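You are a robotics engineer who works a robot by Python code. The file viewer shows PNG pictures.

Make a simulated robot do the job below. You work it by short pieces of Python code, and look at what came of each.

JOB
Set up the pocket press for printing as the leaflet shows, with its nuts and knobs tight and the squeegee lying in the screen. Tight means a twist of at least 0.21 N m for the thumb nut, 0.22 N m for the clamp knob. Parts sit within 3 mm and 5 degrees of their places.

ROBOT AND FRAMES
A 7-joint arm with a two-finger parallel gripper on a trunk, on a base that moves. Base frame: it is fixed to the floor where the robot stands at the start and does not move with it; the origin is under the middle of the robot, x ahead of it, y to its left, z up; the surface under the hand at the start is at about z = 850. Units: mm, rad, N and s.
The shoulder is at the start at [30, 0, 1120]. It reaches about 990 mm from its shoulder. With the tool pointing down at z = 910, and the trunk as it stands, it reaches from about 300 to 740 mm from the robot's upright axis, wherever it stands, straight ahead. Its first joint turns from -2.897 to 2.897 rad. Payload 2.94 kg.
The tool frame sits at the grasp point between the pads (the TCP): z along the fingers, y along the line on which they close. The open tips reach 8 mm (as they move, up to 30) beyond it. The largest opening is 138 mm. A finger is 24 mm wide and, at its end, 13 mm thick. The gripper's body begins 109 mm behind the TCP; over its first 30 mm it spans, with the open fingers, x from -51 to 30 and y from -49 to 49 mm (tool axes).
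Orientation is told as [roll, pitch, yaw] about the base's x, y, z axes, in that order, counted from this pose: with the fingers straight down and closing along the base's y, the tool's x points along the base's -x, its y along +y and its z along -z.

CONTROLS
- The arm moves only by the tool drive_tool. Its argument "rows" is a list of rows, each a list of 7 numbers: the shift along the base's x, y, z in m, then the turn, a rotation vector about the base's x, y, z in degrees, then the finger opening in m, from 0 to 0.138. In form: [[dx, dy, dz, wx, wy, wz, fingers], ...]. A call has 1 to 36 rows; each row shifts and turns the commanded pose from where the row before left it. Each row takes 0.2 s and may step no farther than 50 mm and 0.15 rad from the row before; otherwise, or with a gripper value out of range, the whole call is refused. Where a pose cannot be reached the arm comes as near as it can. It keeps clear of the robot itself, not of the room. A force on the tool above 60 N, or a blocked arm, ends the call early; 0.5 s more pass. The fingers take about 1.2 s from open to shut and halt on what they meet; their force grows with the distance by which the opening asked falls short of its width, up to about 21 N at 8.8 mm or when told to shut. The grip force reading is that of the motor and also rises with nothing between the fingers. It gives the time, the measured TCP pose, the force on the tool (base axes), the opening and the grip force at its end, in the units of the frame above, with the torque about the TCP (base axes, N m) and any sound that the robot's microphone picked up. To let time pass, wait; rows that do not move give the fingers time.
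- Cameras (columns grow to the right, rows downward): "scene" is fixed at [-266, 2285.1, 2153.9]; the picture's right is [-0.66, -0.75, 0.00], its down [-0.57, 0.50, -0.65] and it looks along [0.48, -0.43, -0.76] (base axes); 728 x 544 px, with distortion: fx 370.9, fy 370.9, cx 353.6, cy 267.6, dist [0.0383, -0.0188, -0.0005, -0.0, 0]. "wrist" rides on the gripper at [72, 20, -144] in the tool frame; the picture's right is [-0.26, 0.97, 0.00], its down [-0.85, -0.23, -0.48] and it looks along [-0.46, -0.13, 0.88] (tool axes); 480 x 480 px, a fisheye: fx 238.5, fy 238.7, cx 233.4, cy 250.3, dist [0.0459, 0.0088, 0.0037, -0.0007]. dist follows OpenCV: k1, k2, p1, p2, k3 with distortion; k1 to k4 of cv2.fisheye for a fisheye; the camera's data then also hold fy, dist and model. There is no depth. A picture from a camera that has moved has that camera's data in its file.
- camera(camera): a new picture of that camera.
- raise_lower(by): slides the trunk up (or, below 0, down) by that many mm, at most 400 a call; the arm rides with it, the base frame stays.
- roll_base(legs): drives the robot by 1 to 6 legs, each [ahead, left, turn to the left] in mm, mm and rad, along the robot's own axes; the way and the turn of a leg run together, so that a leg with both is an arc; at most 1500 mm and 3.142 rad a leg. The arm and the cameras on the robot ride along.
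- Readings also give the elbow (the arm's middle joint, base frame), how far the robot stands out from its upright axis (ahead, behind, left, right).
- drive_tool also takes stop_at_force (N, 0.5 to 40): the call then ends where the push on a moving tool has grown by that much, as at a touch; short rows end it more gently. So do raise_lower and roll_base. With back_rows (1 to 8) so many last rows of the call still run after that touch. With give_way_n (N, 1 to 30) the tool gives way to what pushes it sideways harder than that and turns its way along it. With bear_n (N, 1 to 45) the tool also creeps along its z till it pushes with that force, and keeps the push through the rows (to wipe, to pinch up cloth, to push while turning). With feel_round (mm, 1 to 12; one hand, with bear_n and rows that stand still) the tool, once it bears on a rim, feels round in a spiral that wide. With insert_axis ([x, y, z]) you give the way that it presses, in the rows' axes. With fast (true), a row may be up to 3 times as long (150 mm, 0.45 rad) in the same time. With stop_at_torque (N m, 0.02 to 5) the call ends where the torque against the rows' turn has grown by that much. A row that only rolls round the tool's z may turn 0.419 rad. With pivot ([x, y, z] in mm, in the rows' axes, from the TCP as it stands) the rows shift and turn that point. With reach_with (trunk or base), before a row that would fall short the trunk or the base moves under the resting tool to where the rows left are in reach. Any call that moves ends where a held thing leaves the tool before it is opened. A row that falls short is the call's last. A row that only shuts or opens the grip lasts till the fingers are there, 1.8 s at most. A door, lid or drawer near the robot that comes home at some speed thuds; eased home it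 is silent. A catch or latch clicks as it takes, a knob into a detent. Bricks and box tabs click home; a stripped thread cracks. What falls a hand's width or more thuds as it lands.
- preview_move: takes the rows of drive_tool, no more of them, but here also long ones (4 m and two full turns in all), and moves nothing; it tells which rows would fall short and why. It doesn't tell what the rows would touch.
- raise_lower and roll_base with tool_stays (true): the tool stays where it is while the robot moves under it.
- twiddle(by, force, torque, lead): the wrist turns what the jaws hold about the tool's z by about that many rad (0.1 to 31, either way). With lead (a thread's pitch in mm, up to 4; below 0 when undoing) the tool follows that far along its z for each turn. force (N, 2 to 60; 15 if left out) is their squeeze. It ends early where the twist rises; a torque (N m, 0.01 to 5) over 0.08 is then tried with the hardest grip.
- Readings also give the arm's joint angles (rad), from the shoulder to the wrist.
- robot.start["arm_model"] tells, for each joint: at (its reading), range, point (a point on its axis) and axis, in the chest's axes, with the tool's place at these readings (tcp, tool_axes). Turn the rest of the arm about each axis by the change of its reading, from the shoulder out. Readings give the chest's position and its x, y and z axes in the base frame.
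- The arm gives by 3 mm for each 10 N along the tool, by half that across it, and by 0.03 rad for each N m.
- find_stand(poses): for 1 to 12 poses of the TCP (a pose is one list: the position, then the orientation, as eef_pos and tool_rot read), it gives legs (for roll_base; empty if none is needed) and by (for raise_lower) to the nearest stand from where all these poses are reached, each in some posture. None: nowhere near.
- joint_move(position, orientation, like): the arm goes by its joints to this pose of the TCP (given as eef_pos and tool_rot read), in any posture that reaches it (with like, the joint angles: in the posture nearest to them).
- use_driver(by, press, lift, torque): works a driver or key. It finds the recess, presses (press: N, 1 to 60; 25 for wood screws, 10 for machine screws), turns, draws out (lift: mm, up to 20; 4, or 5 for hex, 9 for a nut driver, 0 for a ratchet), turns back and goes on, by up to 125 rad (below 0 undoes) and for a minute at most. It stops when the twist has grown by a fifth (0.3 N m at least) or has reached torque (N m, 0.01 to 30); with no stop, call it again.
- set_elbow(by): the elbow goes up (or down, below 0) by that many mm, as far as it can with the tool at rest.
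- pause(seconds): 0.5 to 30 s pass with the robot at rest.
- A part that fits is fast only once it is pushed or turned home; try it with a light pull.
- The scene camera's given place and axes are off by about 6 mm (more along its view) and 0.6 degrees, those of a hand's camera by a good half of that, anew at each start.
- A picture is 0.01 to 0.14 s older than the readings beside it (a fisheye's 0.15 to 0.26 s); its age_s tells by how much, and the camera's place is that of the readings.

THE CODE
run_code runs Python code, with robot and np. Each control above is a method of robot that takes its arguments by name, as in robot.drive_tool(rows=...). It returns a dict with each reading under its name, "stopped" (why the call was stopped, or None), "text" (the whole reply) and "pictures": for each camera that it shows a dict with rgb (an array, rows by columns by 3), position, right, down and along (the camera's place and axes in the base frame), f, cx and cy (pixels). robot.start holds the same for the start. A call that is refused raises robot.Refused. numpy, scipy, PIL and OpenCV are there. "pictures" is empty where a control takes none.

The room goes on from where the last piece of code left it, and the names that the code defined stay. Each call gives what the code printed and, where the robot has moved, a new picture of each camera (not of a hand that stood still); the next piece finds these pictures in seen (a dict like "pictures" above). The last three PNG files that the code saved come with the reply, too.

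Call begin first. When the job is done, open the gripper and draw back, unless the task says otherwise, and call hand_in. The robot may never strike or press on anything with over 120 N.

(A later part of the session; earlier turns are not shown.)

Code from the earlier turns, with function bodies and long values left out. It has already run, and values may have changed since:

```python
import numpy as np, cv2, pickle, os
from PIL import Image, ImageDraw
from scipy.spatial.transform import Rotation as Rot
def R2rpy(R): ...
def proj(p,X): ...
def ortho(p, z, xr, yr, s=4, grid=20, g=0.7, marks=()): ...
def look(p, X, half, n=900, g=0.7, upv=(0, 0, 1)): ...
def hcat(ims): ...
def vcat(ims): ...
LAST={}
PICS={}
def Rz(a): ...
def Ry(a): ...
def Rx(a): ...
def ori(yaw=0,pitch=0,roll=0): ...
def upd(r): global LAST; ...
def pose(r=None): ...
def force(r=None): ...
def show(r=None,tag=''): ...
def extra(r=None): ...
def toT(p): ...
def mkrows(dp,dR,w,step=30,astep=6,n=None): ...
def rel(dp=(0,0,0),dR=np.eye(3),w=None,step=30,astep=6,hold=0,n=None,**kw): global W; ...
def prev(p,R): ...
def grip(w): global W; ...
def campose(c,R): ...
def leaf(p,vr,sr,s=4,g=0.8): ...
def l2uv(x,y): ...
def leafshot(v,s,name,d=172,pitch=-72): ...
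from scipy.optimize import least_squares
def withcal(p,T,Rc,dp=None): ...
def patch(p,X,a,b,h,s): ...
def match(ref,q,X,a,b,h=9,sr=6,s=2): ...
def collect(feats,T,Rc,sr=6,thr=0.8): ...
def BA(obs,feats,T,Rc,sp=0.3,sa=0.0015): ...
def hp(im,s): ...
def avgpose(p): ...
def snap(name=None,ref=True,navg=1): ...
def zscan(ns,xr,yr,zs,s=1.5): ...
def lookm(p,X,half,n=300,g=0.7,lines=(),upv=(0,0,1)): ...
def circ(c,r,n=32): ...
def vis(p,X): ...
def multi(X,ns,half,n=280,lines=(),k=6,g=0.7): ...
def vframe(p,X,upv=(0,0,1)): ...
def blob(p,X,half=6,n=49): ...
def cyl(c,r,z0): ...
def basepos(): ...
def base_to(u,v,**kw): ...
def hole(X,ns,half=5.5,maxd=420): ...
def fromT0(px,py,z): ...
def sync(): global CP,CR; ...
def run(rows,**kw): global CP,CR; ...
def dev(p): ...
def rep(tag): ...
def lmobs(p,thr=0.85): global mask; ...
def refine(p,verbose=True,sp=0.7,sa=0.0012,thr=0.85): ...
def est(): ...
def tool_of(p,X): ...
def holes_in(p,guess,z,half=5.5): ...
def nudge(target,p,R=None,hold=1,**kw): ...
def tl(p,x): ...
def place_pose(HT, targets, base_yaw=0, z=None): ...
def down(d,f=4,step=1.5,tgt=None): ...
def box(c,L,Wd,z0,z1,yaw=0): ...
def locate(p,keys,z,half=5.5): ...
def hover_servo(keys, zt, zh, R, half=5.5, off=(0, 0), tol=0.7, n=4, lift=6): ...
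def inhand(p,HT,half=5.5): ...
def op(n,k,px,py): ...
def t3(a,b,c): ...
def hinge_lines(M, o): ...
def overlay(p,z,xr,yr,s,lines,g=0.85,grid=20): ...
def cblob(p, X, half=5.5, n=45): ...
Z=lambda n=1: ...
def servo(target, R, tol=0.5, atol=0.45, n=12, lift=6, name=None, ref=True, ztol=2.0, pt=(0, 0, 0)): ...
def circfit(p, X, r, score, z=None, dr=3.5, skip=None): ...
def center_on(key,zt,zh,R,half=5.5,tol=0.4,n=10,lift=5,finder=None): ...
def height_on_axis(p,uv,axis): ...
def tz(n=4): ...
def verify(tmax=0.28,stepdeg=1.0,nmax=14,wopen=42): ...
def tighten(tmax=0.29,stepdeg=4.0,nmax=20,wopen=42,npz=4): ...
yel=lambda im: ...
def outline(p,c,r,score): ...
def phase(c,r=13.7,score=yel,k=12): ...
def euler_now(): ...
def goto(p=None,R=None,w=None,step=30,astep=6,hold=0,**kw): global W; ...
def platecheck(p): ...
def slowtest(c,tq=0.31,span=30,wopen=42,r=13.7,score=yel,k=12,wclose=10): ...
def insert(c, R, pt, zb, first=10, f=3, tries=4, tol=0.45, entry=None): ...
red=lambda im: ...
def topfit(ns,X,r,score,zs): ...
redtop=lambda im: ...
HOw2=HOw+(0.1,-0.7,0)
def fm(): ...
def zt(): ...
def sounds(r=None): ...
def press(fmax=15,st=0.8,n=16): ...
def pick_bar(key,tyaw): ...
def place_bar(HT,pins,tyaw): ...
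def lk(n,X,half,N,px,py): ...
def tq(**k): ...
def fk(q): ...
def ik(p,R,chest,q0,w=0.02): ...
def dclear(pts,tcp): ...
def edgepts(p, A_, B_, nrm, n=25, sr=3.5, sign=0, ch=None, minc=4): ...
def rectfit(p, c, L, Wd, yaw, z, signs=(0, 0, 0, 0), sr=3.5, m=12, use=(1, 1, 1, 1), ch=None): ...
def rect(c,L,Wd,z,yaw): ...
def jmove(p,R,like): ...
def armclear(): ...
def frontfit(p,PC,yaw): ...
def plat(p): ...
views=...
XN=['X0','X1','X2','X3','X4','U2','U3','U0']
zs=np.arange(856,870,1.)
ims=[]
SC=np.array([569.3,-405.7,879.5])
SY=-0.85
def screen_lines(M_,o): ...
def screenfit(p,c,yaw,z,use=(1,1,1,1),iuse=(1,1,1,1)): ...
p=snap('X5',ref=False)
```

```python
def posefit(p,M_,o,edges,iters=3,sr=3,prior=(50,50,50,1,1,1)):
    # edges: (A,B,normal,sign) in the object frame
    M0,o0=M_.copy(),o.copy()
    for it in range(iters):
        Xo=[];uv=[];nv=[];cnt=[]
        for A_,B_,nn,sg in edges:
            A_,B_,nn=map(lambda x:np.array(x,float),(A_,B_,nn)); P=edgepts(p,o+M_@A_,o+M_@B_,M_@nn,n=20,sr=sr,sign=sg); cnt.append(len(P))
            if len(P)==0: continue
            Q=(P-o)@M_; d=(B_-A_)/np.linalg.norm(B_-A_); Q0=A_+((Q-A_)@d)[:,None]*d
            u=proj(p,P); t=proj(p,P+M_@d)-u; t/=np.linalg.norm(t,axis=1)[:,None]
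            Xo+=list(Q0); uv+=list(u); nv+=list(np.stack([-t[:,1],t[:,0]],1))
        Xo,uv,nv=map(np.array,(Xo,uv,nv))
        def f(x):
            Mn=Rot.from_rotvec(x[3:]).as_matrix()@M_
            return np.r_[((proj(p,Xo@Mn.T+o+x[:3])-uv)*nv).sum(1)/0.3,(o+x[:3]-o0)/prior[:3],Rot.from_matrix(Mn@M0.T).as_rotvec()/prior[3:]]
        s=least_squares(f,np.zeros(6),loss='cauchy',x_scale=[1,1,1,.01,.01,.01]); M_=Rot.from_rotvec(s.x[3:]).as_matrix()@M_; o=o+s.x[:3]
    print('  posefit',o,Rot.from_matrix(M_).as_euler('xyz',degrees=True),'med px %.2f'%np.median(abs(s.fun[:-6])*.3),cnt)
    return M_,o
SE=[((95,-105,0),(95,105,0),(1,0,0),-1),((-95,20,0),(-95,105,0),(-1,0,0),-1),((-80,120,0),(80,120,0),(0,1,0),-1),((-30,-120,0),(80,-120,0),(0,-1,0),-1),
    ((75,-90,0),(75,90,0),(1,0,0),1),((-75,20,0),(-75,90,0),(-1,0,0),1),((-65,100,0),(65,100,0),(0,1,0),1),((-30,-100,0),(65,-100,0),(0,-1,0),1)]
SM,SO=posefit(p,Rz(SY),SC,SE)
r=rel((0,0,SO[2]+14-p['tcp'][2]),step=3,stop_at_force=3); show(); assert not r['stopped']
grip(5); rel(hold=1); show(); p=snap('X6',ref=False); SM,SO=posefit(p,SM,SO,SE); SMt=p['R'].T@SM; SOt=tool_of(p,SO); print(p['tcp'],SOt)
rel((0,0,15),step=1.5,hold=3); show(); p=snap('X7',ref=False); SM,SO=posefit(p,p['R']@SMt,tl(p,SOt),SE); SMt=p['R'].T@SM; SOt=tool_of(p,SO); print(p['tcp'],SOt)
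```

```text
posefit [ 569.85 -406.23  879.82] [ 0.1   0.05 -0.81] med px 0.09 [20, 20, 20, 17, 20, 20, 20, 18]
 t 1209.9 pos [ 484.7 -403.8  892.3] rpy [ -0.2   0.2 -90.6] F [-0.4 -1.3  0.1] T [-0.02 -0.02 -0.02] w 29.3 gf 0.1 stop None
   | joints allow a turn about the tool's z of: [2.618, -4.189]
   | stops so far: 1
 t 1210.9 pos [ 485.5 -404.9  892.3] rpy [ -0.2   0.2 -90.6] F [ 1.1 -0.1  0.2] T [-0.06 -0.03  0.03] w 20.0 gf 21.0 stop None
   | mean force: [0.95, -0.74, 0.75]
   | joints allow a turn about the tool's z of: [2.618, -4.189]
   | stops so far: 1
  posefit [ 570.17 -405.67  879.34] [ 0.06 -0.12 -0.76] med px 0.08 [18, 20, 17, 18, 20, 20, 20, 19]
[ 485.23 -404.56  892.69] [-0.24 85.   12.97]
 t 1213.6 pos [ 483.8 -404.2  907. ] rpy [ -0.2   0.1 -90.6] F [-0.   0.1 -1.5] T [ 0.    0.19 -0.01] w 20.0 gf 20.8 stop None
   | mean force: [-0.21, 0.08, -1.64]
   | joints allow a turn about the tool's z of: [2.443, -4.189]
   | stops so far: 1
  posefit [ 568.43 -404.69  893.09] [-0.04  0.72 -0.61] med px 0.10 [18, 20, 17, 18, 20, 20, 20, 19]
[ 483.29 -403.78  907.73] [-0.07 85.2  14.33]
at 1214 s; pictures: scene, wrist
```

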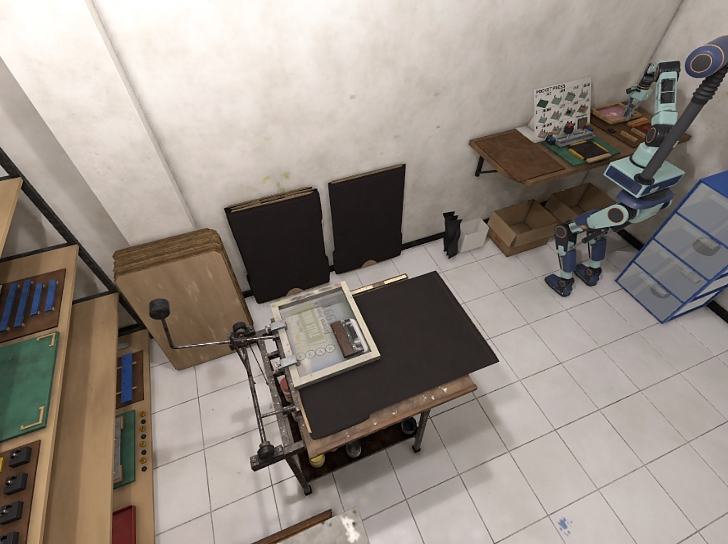

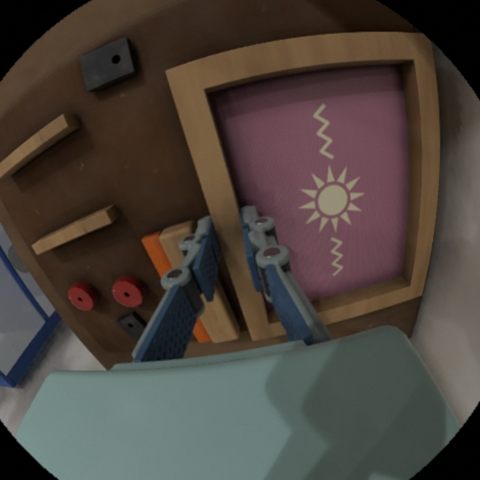

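```python
import inspect
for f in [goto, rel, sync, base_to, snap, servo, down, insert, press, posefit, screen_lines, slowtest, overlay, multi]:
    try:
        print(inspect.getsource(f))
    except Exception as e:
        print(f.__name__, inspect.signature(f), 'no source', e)
show()
```

```text
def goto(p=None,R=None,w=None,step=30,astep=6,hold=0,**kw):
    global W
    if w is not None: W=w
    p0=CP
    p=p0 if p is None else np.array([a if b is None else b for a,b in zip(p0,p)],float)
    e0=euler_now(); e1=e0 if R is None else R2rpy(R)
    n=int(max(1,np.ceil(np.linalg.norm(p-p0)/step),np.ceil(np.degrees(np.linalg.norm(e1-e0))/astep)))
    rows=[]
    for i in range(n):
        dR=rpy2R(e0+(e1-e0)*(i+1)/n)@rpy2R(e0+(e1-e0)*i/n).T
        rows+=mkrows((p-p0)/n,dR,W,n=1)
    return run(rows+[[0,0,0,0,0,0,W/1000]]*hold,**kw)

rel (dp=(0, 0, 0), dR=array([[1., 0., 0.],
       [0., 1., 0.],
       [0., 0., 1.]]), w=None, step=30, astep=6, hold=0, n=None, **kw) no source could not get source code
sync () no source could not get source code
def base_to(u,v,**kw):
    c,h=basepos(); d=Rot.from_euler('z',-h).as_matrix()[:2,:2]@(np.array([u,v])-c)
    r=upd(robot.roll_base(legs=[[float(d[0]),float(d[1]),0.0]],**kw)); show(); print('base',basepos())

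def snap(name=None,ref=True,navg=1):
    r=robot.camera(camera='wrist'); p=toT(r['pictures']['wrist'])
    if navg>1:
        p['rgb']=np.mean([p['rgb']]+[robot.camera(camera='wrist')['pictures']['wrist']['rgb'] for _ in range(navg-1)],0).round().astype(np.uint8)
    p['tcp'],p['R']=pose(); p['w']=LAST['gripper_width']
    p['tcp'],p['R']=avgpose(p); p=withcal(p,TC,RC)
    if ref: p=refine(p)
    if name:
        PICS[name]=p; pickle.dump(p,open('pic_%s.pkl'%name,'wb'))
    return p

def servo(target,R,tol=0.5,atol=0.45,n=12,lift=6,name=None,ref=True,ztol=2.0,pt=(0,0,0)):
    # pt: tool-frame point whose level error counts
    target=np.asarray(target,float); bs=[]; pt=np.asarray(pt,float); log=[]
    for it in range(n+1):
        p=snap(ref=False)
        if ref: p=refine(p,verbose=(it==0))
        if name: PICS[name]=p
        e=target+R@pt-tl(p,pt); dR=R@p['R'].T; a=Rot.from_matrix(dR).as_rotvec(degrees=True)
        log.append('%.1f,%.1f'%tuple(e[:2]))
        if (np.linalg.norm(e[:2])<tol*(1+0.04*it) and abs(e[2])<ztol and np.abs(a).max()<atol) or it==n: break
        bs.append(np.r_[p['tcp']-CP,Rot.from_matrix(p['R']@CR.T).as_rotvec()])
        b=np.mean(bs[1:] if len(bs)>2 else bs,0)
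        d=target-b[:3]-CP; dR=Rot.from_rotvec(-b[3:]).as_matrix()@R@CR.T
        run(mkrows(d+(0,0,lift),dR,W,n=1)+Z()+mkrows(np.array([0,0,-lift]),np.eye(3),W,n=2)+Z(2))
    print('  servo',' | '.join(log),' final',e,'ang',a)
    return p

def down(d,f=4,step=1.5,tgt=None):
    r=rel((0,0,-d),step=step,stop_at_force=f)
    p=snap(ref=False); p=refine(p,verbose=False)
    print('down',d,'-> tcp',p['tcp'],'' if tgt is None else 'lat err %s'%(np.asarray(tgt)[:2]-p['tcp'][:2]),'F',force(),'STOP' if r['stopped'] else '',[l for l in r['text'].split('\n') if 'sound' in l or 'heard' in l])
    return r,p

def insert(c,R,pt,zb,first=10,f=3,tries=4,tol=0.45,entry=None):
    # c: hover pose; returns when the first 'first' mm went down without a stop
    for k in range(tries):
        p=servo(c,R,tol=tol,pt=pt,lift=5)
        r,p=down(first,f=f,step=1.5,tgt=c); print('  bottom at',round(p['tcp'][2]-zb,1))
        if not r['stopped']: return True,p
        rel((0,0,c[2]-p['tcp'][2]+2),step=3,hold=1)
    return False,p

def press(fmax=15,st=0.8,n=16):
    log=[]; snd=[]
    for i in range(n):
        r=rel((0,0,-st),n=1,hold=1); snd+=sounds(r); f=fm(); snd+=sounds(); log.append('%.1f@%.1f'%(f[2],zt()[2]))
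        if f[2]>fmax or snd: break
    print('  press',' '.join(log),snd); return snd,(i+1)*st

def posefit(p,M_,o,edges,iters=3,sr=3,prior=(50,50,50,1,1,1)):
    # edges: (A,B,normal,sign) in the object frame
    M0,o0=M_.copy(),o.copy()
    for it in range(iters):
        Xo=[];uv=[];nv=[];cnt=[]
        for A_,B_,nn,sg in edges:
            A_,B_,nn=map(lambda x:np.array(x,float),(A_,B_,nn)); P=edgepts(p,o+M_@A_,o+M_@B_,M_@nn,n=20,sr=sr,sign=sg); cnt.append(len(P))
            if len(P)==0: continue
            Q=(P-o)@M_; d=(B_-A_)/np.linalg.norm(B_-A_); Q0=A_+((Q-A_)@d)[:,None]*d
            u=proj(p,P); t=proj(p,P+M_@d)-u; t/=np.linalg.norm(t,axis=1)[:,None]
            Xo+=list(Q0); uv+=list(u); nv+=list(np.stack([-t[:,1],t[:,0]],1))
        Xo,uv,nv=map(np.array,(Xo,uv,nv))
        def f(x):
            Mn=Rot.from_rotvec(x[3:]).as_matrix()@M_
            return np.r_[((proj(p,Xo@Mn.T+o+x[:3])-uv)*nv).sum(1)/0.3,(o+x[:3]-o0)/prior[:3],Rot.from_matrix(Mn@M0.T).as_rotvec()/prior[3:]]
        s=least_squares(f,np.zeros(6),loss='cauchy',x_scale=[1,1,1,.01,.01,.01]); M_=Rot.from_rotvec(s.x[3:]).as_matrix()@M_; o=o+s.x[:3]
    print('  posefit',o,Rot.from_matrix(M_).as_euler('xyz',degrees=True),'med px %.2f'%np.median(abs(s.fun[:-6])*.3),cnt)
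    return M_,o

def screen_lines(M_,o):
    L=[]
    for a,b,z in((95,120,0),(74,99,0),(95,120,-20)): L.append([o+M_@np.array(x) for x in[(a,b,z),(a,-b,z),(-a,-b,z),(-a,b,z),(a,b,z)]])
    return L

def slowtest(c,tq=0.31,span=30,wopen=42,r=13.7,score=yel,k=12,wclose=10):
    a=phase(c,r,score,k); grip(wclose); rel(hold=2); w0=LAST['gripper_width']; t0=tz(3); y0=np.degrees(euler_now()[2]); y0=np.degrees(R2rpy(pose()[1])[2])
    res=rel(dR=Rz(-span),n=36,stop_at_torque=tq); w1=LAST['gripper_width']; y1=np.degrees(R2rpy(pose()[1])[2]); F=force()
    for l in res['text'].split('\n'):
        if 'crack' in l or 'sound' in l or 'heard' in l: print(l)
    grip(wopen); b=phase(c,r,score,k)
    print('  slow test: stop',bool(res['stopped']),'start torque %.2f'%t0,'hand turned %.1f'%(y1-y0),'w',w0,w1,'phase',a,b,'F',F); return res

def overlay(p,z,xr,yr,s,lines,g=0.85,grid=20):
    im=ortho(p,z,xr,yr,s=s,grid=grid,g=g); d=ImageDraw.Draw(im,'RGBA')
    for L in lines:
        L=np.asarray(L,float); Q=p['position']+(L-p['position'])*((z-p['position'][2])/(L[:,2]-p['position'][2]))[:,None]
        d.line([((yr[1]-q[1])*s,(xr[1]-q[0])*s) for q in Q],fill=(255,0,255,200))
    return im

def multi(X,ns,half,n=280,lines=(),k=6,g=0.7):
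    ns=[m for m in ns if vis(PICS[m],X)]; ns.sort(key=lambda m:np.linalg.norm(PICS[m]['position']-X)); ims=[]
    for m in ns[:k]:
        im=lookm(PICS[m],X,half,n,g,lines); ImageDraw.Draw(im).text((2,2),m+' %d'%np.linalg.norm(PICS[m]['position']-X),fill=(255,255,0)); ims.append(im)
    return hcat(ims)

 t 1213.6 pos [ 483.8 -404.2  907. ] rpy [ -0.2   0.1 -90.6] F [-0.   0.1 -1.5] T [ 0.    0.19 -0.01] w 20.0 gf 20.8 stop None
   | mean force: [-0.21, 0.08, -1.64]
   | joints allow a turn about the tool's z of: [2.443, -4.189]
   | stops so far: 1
at 1214 s; pictures: none, as the robot has not moved
```

```python
print(CP, basepos())
goto((470,-400,950),step=12,hold=1); show()
goto((440,-400,1000),step=15,hold=2); show()
p=snap('sc1'); print(p['tcp'])
M1=p['R']@SMt; o1=tl(p,SOt); print(o1,Rot.from_matrix(M1).as_euler('xyz',degrees=True))
M2,o2=posefit(p,M1,o1,SE)
print(tool_of(p,o2))
```

```text
[ 484.8  -404.4   905.18] (array([-27.42,  20.67]), 0.023999999999999966)
 t 1214.8 pos [ 470.1 -400.   951. ] rpy [ -0.2   0.1 -90.5] F [-0.8  0.1 -2.4] T [-0.01  0.19 -0.01] w 20.0 gf 20.9 stop None
   | joints allow a turn about the tool's z of: [2.618, -4.189]
   | stops so far: 1
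 t 1216.1 pos [ 439.1 -400.8 1002.1] rpy [ -0.2   0.2 -90.6] F [ 2.   0.3 -1.7] T [-0.01  0.19 -0.04] w 20.0 gf 20.5 stop None
   | mean force: [-0.3, -0.36, -1.89]
   | joints allow a turn about the tool's z of: [2.618, -4.189]
   | stops so far: 1
  refine: too few 0
[ 439.01 -400.29 1002.14]
[ 524.14 -401.19  987.43] [ 0.05  0.76 -0.61]
  posefit [ 524.23 -401.17  987.28] [ 0.08  0.82 -0.56] med px 0.10 [0, 20, 17, 17, 20, 20, 20, 19]
[-0.05 85.3  14.48]
at 1216 s; pictures: scene, wrist
```

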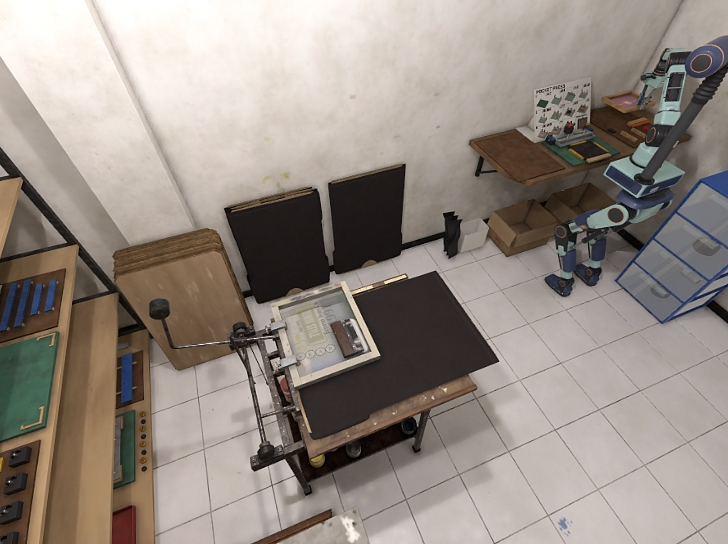

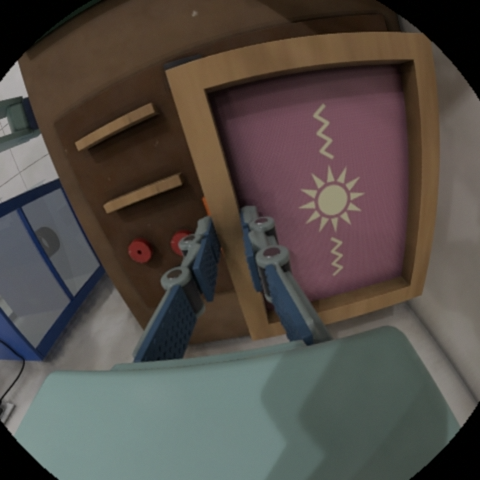

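```python
goto((330,-380,1000),step=20); goto((310,-200,1000),step=20,hold=1); show()
base_to(-128,68,tool_stays=True); sync()
print(prev((232,58,912),ori(-90.4)))
```

```text
t 1220.3 pos [ 311.2 -199.8 1002.8] rpy [ -0.2   0.2 -90.6] F [ 0.1 -0.8 -2.2] T [0.01 0.18 0.  ] w 20.0 gf 21.1 stop None
   | joints allow a turn about the tool's z of: [2.094, -4.014]
   | stops so far: 1
 t 1223.0 pos [ 311.4 -199.3 1003.4] rpy [ -0.1   0.2 -90.6] F [-0.7 -0.1 -2. ] T [-0.    0.15  0.02] w 20.0 gf 21.0 stop None
   | stops so far: 1
base (array([-126.9 ,   66.83]), 0.021999999999999964)
every row is in reach
None
at 1223 s; pictures: scene, wrist
```

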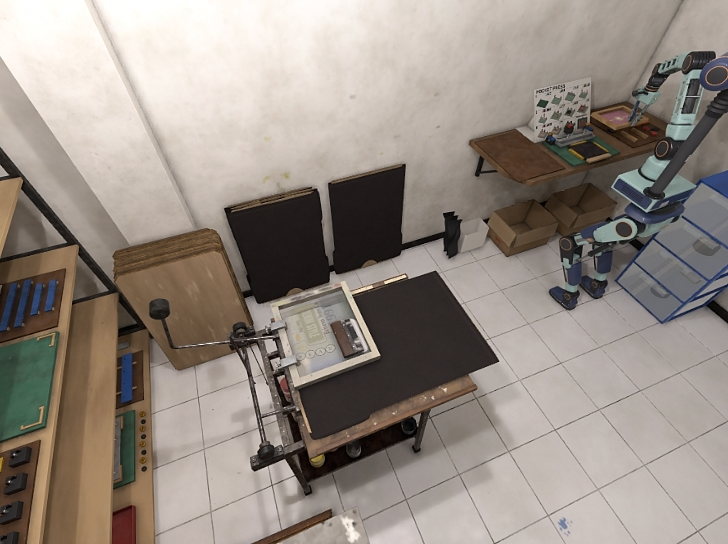

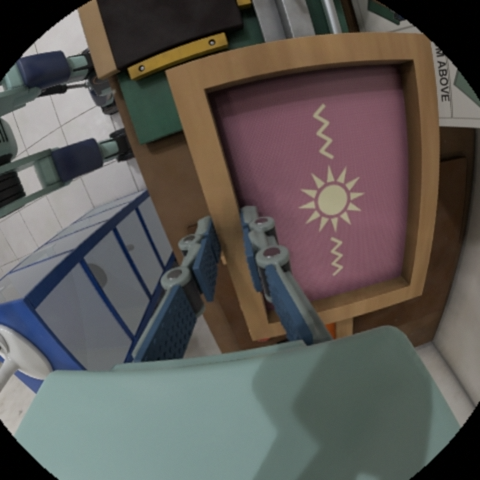

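```python
goto((240,-60,1000),step=20); goto((222,58,990),step=15); goto((222,58,965),ori(-90.4),step=8,hold=2); show()
p=snap('sc2'); print(p['tcp'])
M1=p['R']@SMt; o1=tl(p,SOt); print(o1,Rot.from_matrix(M1).as_euler('xyz',degrees=True))
M2,o2=posefit(p,M1,o1,SE)
print(tool_of(p,o2))
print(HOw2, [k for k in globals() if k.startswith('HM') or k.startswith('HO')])
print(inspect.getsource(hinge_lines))
```

```text
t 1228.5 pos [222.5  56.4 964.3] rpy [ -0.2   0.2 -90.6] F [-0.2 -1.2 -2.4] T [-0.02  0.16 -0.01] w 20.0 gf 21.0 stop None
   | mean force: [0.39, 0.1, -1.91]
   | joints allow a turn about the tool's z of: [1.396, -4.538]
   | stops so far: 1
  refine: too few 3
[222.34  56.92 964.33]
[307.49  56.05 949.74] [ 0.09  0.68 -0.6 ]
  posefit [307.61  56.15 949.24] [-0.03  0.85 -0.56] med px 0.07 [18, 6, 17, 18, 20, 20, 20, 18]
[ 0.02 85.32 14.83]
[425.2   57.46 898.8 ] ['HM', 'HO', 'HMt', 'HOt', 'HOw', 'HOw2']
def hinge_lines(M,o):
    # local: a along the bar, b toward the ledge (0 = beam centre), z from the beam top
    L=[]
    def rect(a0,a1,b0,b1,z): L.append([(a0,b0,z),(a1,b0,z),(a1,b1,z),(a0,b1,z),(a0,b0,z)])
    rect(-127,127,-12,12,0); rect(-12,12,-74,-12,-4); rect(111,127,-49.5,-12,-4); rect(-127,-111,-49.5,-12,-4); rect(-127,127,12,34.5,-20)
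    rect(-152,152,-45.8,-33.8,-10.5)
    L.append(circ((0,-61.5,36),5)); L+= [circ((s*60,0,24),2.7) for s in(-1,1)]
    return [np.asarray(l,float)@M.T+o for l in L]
at 1229 s; pictures: scene, wrist
```

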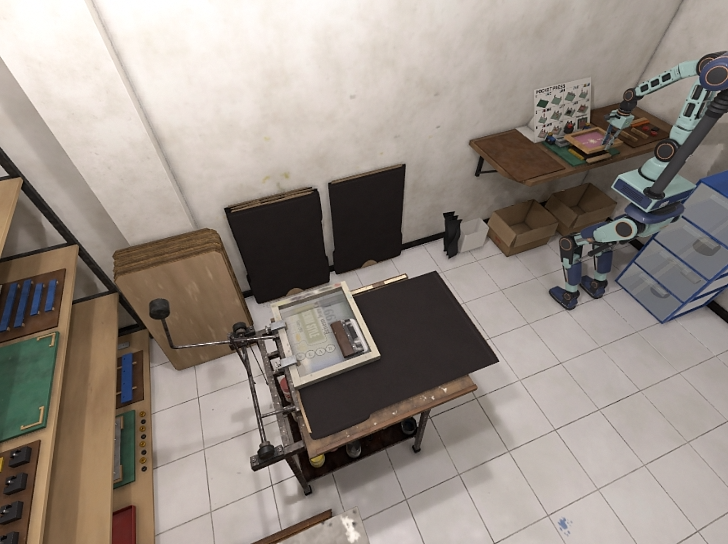

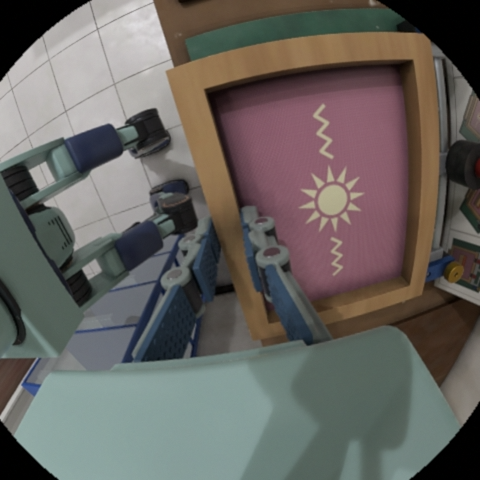

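```python
HMw=Rz(89.8)  # a along +v, b toward the robot
print(HMw)
HL=hinge_lines(HMw,HOw2)
PL=[[(222.5,-111.5,865.8),(492.5,-111.5,865.8),(492.5,228.5,865.8),(222.5,228.5,865.8),(222.5,-111.5,865.8)]]
def drawon(p,lines,s=3,crop=None,g=0.8):
    im=Image.fromarray((255*(p['rgb']/255.)**g).astype(np.uint8)).resize((480*s,480*s),Image.BICUBIC); d=ImageDraw.Draw(im,'RGBA')
    for L in lines:
        L=np.asarray(L,float); P=np.concatenate([np.linspace(a,b,12) for a,b in zip(L[:-1],L[1:])]); u=(proj(p,P)+0.5)*s
        d.line([tuple(x) for x in u],fill=(0,255,255,150))
    if crop: im=im.crop([c*s for c in crop])
    return im
drawon(p,HL+PL,3,(150,0,480,380)).save('a.png')
```

```text
[[ 0. -1.  0.]
 [ 1.  0.  0.]
 [ 0.  0.  1.]]
at 1229 s; pictures: a.png
```

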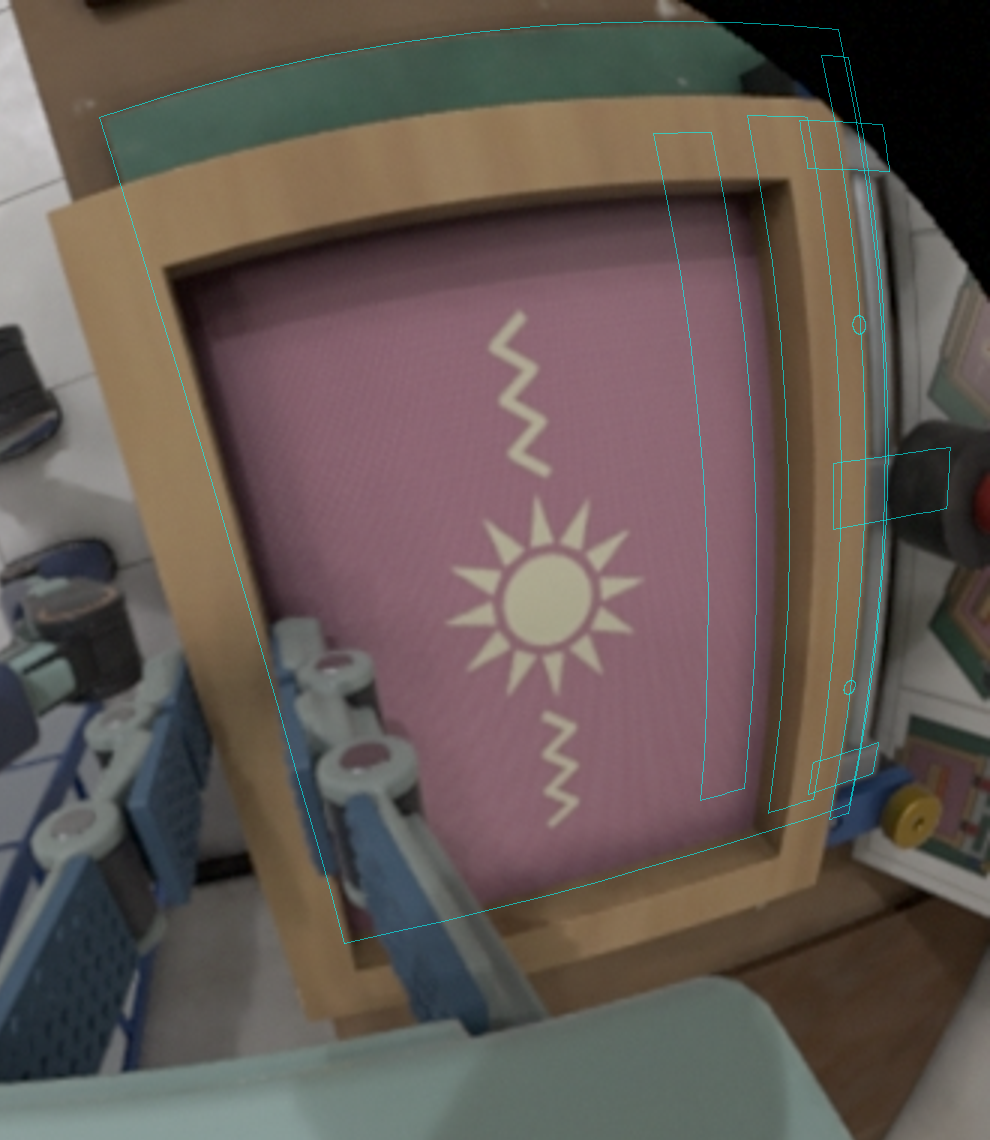

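```python
SMt=p['R'].T@M2; SOt=np.array([0,85.3,14.6])
Mt=Rz(-0.2); Rt=Mt@SMt.T
def stcp(o): return np.asarray(o,float)-Rt@SOt
print(np.degrees(R2rpy(Rt)), stcp((311,58,915)))
goto(stcp((309,58,930)),Rt,step=5,hold=1)
r=goto(stcp((311,58,916)),Rt,step=2,stop_at_force=3); show()
FAR=SOt+SMt@np.array([95,0,-20.])
p=servo(stcp((311,58,916)),Rt,tol=0.6,pt=FAR,lift=3,n=6,name='sc3')
M1=p['R']@SMt; o1=tl(p,SOt)
M2,o2=posefit(p,M1,o1,SE); print(tool_of(p,o2))
drawon(p,HL+PL,3,(150,0,480,380)).save('a.png')
```

```text
[  0.68   0.15 -90.2 ] [225.53  58.26 928.58]
 t 1231.8 pos [225.8  57.9 929.2] rpy [  0.3   0.1 -90.1] F [ 0.7  0.2 -1.5] T [ 0.01  0.17 -0.01] w 20.0 gf 21.1 stop None
   | joints allow a turn about the tool's z of: [1.571, -4.712]
   | stops so far: 1
  refine: too few 2
  servo 0.8,0.1 | -0.2,0.6  final [-0.2   0.59  0.26] ang [-0.04  0.23 -0.11]
  posefit [311.12  57.28 914.99] [ 0.02 -0.32 -0.13] med px 0.10 [15, 20, 17, 18, 20, 20, 20, 19]
[ 0.07 85.29 14.98]
at 1233 s; pictures: scene, wrist, a.png
```

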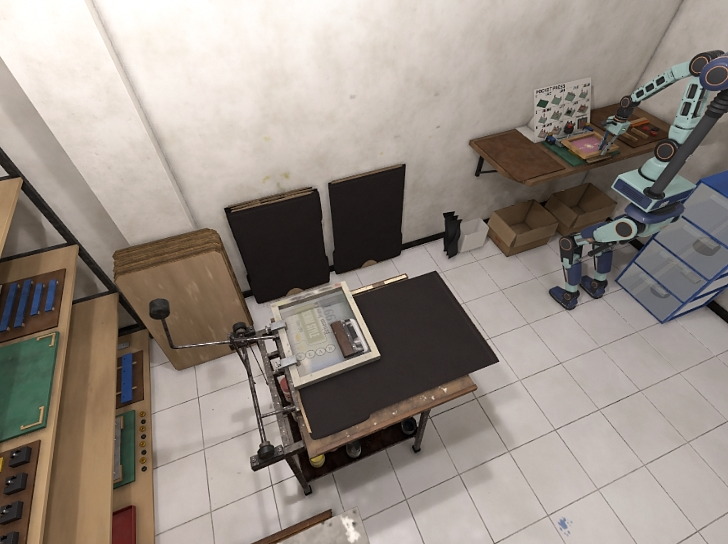

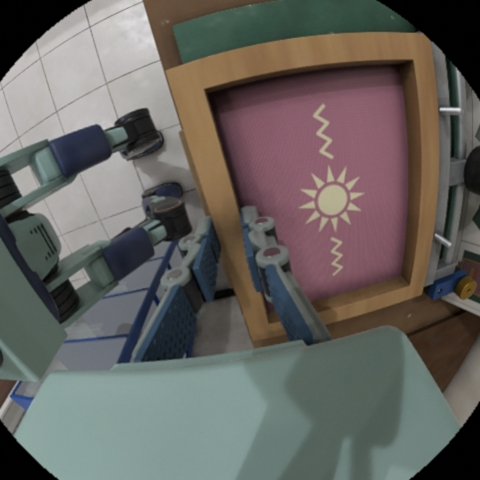

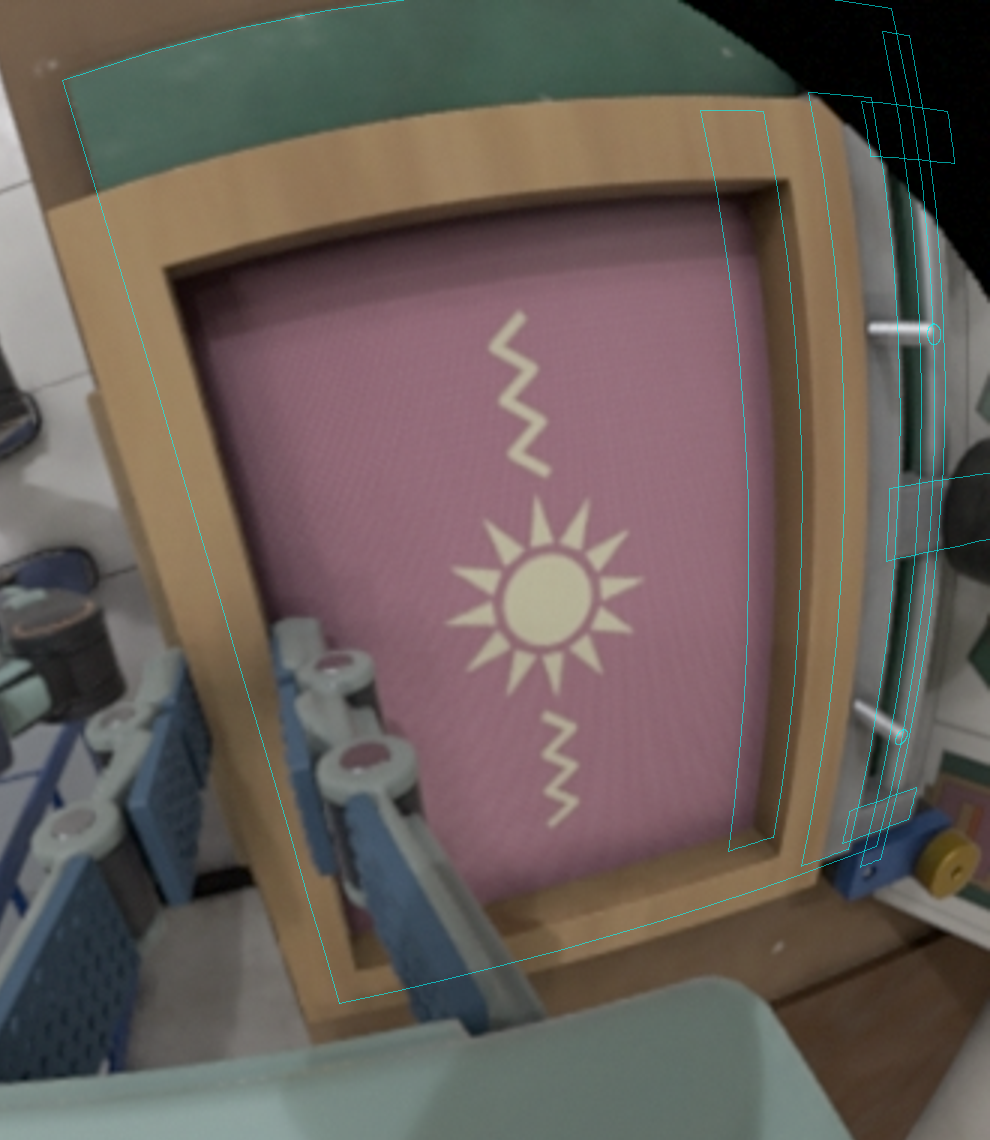

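```python
def sstate(name=None):
    global M2,o2
    p=snap(name,ref=False); M2,o2=posefit(p,p['R']@SMt,tl(p,SOt),SE); f=fm()
    print('   far bottom',o2+M2@np.array([95,0,-20.]),'near bottom',o2+M2@np.array([-95,0,-20.]),'F',f,'T',[l for l in LAST['text'].split('\n') if 'torque' in l][:1],'inhand',tool_of(p,o2),Rot.from_matrix((p['R']@SMt).T@M2).as_rotvec(degrees=True)); return p
r=rel((0,0.5,-5),step=1.5,stop_at_force=2.5); show(); p=sstate()
r=rel((0,0,-5),step=1.5,stop_at_force=2.5); show(); p=sstate()
```

```text
t 1234.4 pos [223.8  57.7 923. ] rpy [  0.9   0.2 -90.1] F [-0.6  1.  -1. ] T [ 0.02  0.17 -0.02] w 20.0 gf 20.8 stop None
   | joints allow a turn about the tool's z of: [1.571, -5.585]
   | stops so far: 1
  posefit [309.49  57.93 910.18] [ 0.05 -0.24 -0.12] med px 0.08 [16, 20, 17, 18, 20, 20, 20, 19]
   far bottom [404.58  57.75 890.58] near bottom [214.58  58.14 889.78] F [ 0.09 -0.1  -2.35] T ['ft_torque: [0.04, 0.17, 0.02]'] inhand [ 0.02 85.32 14.89] [ 0.02  0.01 -0.01]
 t 1236.5 pos [225.4  58.7 920.2] rpy [  1.    0.2 -90.1] F [ 0.  -0.3 -2.4] T [0.05 0.21 0.  ] w 20.0 gf 20.8 stop None
   | joints allow a turn about the tool's z of: [1.571, -5.585]
   | stops so far: 1
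  posefit [309.9   58.9  906.71] [ 0.06 -0.23 -0.09] med px 0.09 [18, 20, 17, 18, 20, 20, 20, 18]
   far bottom [404.97  58.76 887.09] near bottom [214.98  59.07 886.33] F [ 0.09  0.16 -2.24] T ['ft_torque: [0.04, 0.17, 0.04]'] inhand [ 0.01 85.3  14.91] [ 0.02  0.06 -0.03]
at 1237 s; pictures: scene, wrist
```

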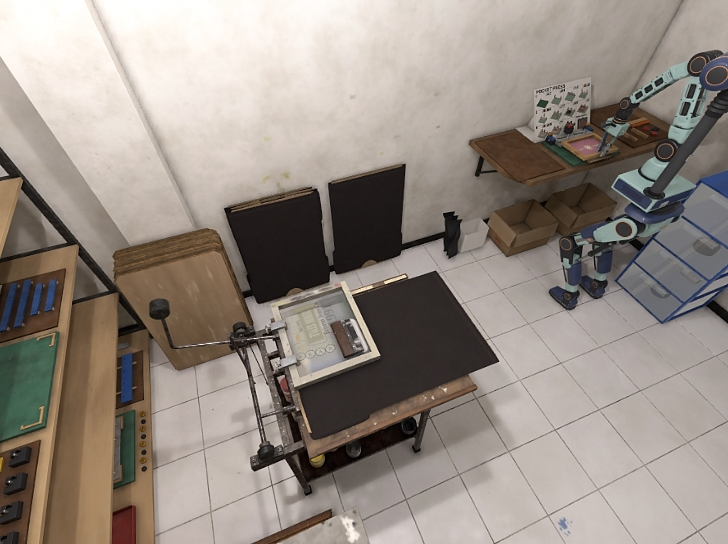

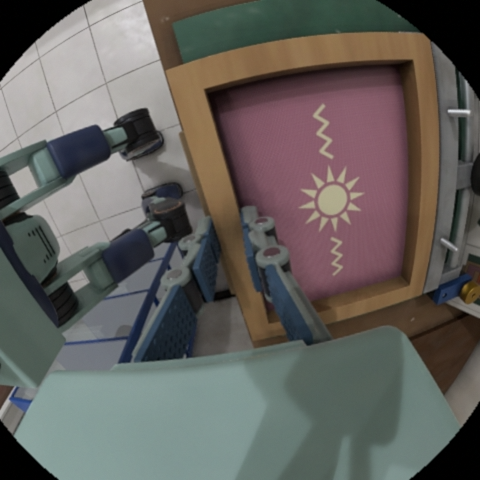

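```python
r=rel((2,-0.7,-6),step=1.5,stop_at_force=2.5); show(); p=sstate()
r=rel((9,0,0),step=1.0,stop_at_force=3); show(); p=sstate()
```

```text
t 1239.0 pos [227.   57.7 913.4] rpy [  0.9   0.2 -90.1] F [-0.4 -0.8 -2. ] T [-0.03  0.16  0.  ] w 20.0 gf 20.8 stop stopped in row 5: the force on the tool changed by as much as was asked; the commanded pose now lies on the row's line, as far along as the tool got
   | joints allow a turn about the tool's z of: [2.618, -5.585]
   | stops so far: 1
   | stopped in row 5: the force on the tool changed by as much as was asked; the commanded pose now lies on the row's line, as far along as the tool got
  posefit [312.3   57.61 900.25] [ 0.03 -0.24 -0.04] med px 0.08 [18, 20, 17, 18, 20, 20, 20, 18]
   far bottom [407.38  57.55 880.65] near bottom [217.39  57.68 879.85] F [-0.23 -0.21 -2.1 ] T ['ft_torque: [0.04, 0.15, -0.01]'] inhand [ 0.02 85.3  14.89] [-0.01 -0.01  0.  ]
 t 1242.2 pos [233.   58.1 914.4] rpy [  0.9   0.2 -90.1] F [-1.5  0.2 -2.8] T [-0.02  0.23 -0.05] w 20.0 gf 21.3 stop stopped in row 9: the force on the tool changed by as much as was asked; the commanded pose now lies on the row's line, as far along as the tool got
   | joints allow a turn about the tool's z of: [2.618, -5.585]
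   | stops so far: 1
   | stopped in row 9: the force on the tool changed by as much as was asked; the commanded pose now lies on the row's line, as far along as the tool got
  posefit [317.92  57.94 900.95] [ 0.05  0.18 -0.11] med px 0.10 [3, 20, 17, 18, 20, 20, 20, 18]
   far bottom [412.86  57.78 880.65] near bottom [222.86  58.14 881.24] F [-0.75  0.05 -2.29] T ['ft_torque: [0.12, 0.22, -0.03]'] inhand [-0.07 85.37 15.05] [ 0.01  0.35 -0.01]
at 1243 s; pictures: scene, wrist
```

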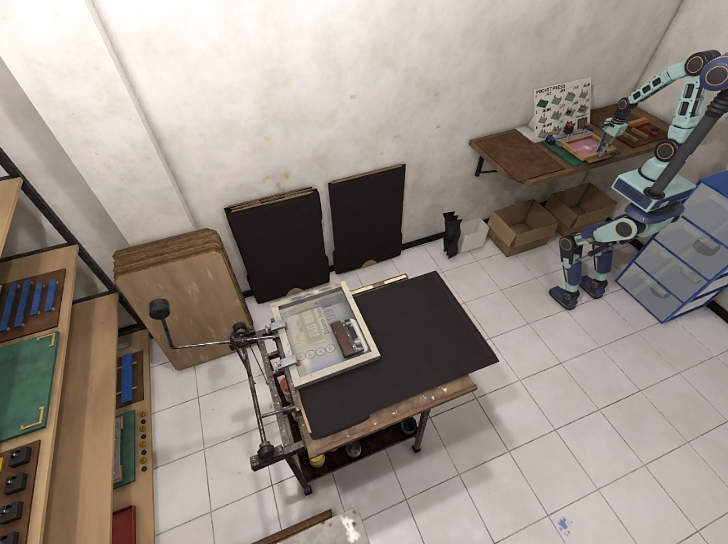

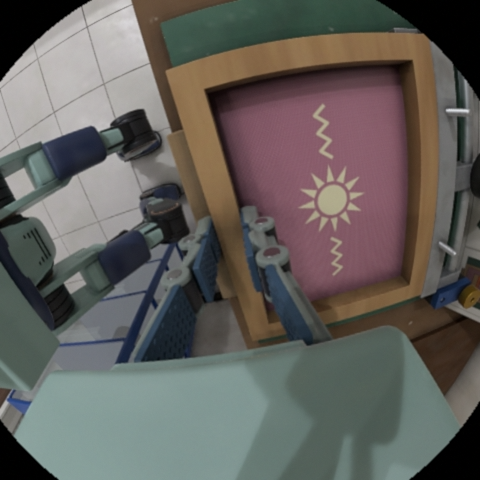

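```python
for i in range(4):
    r=rel((0,0,-0.9),n=1,hold=1); p=sstate()
    if fm()[2]>-0.3: break
```

```text
posefit [317.9   57.67 900.5 ] [-0.1   0.02 -0.09] med px 0.10 [6, 20, 17, 18, 20, 20, 20, 18]
   far bottom [412.9   57.49 880.46] near bottom [222.9   57.78 880.54] F [-0.08  0.19 -1.79] T ['ft_torque: [0.0, 0.12, -0.02]'] inhand [-0.06 85.38 15.08] [-0.02  0.34 -0.02]
  posefit [317.87  57.64 900.26] [-0.08 -0.1  -0.06] med px 0.12 [6, 20, 17, 18, 20, 20, 20, 18]
   far bottom [412.91  57.51 880.43] near bottom [222.91  57.71 880.09] F [-2.32  0.81 -1.06] T ['ft_torque: [0.0, 0.12, -0.08]'] inhand [-0.05 85.36 15.14] [-0.01  0.31 -0.02]
  posefit [317.84  57.66 900.18] [-0.06 -0.19 -0.15] med px 0.09 [4, 20, 17, 18, 20, 20, 20, 18]
   far bottom [412.9   57.39 880.5 ] near bottom [222.91  57.89 879.87] F [-1.45 -0.41 -0.66] T ['ft_torque: [0.24, 0.02, 0.05]'] inhand [-0.06 85.32 14.97] [-0.07  0.18 -0.04]
at 1249 s; pictures: scene, wrist
```

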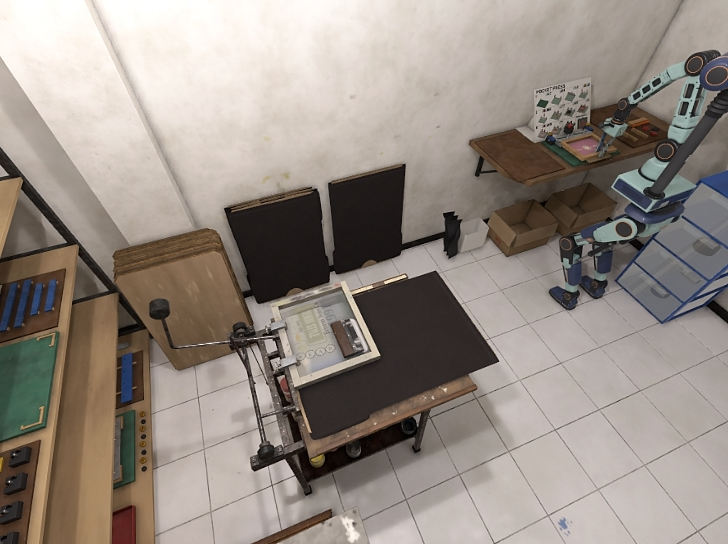

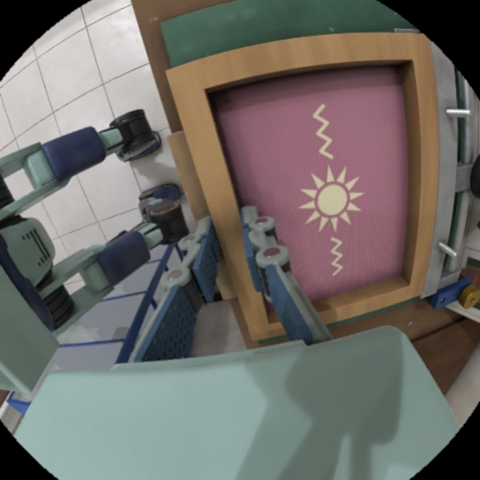

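```python
grip(34); p=sstate('sc4')
rel((0,0,30),step=5); goto((260,58,990),ori(-90),step=15)
goto((330,58,1010),ori(0),step=15,astep=8,hold=2); show()
p=snap('sc5')
Ms,os_=posefit(p,Rz(-0.1),np.array([317.8,57.8,899.]),SE)
drawon(p,HL+PL+screen_lines(Ms,os_),3).save('a.png')
```

```text
posefit [317.17  58.32 900.15] [-0.07 -0.23 -0.19] med px 0.09 [8, 20, 17, 16, 20, 20, 20, 17]
   far bottom [412.25  57.98 880.53] near bottom [222.26  58.6  879.76] F [-0.08  0.17 -0.18] T ['ft_torque: [-0.02, 0.01, 0.0]'] inhand [ 0.39 83.59 13.98] [-0.08  0.14 -0.03]
 t 1256.3 pos [ 329.4   57.1 1010.2] rpy [ 0.3  0.  -0.2] F [ 0.5  0.5 -0.2] T [-0.03 -0.    0.03] w 33.8 gf 0.1 stop None
   | mean force: [0.26, 0.09, 0.18]
   | joints allow a turn about the tool's z of: [3.142, -3.142]
   | stops so far: 1
  refine n= [12  1  0] [ 0.38 -0.02 -0.75] [-0.09  0.    0.06] med px [0.11, 0.36]
  posefit [317.6   58.43 900.04] [-0.32 -0.13 -0.2 ] med px 0.10 [2, 20, 20, 20, 11, 20, 20, 20]
at 1256 s; pictures: scene, wrist, a.png
```

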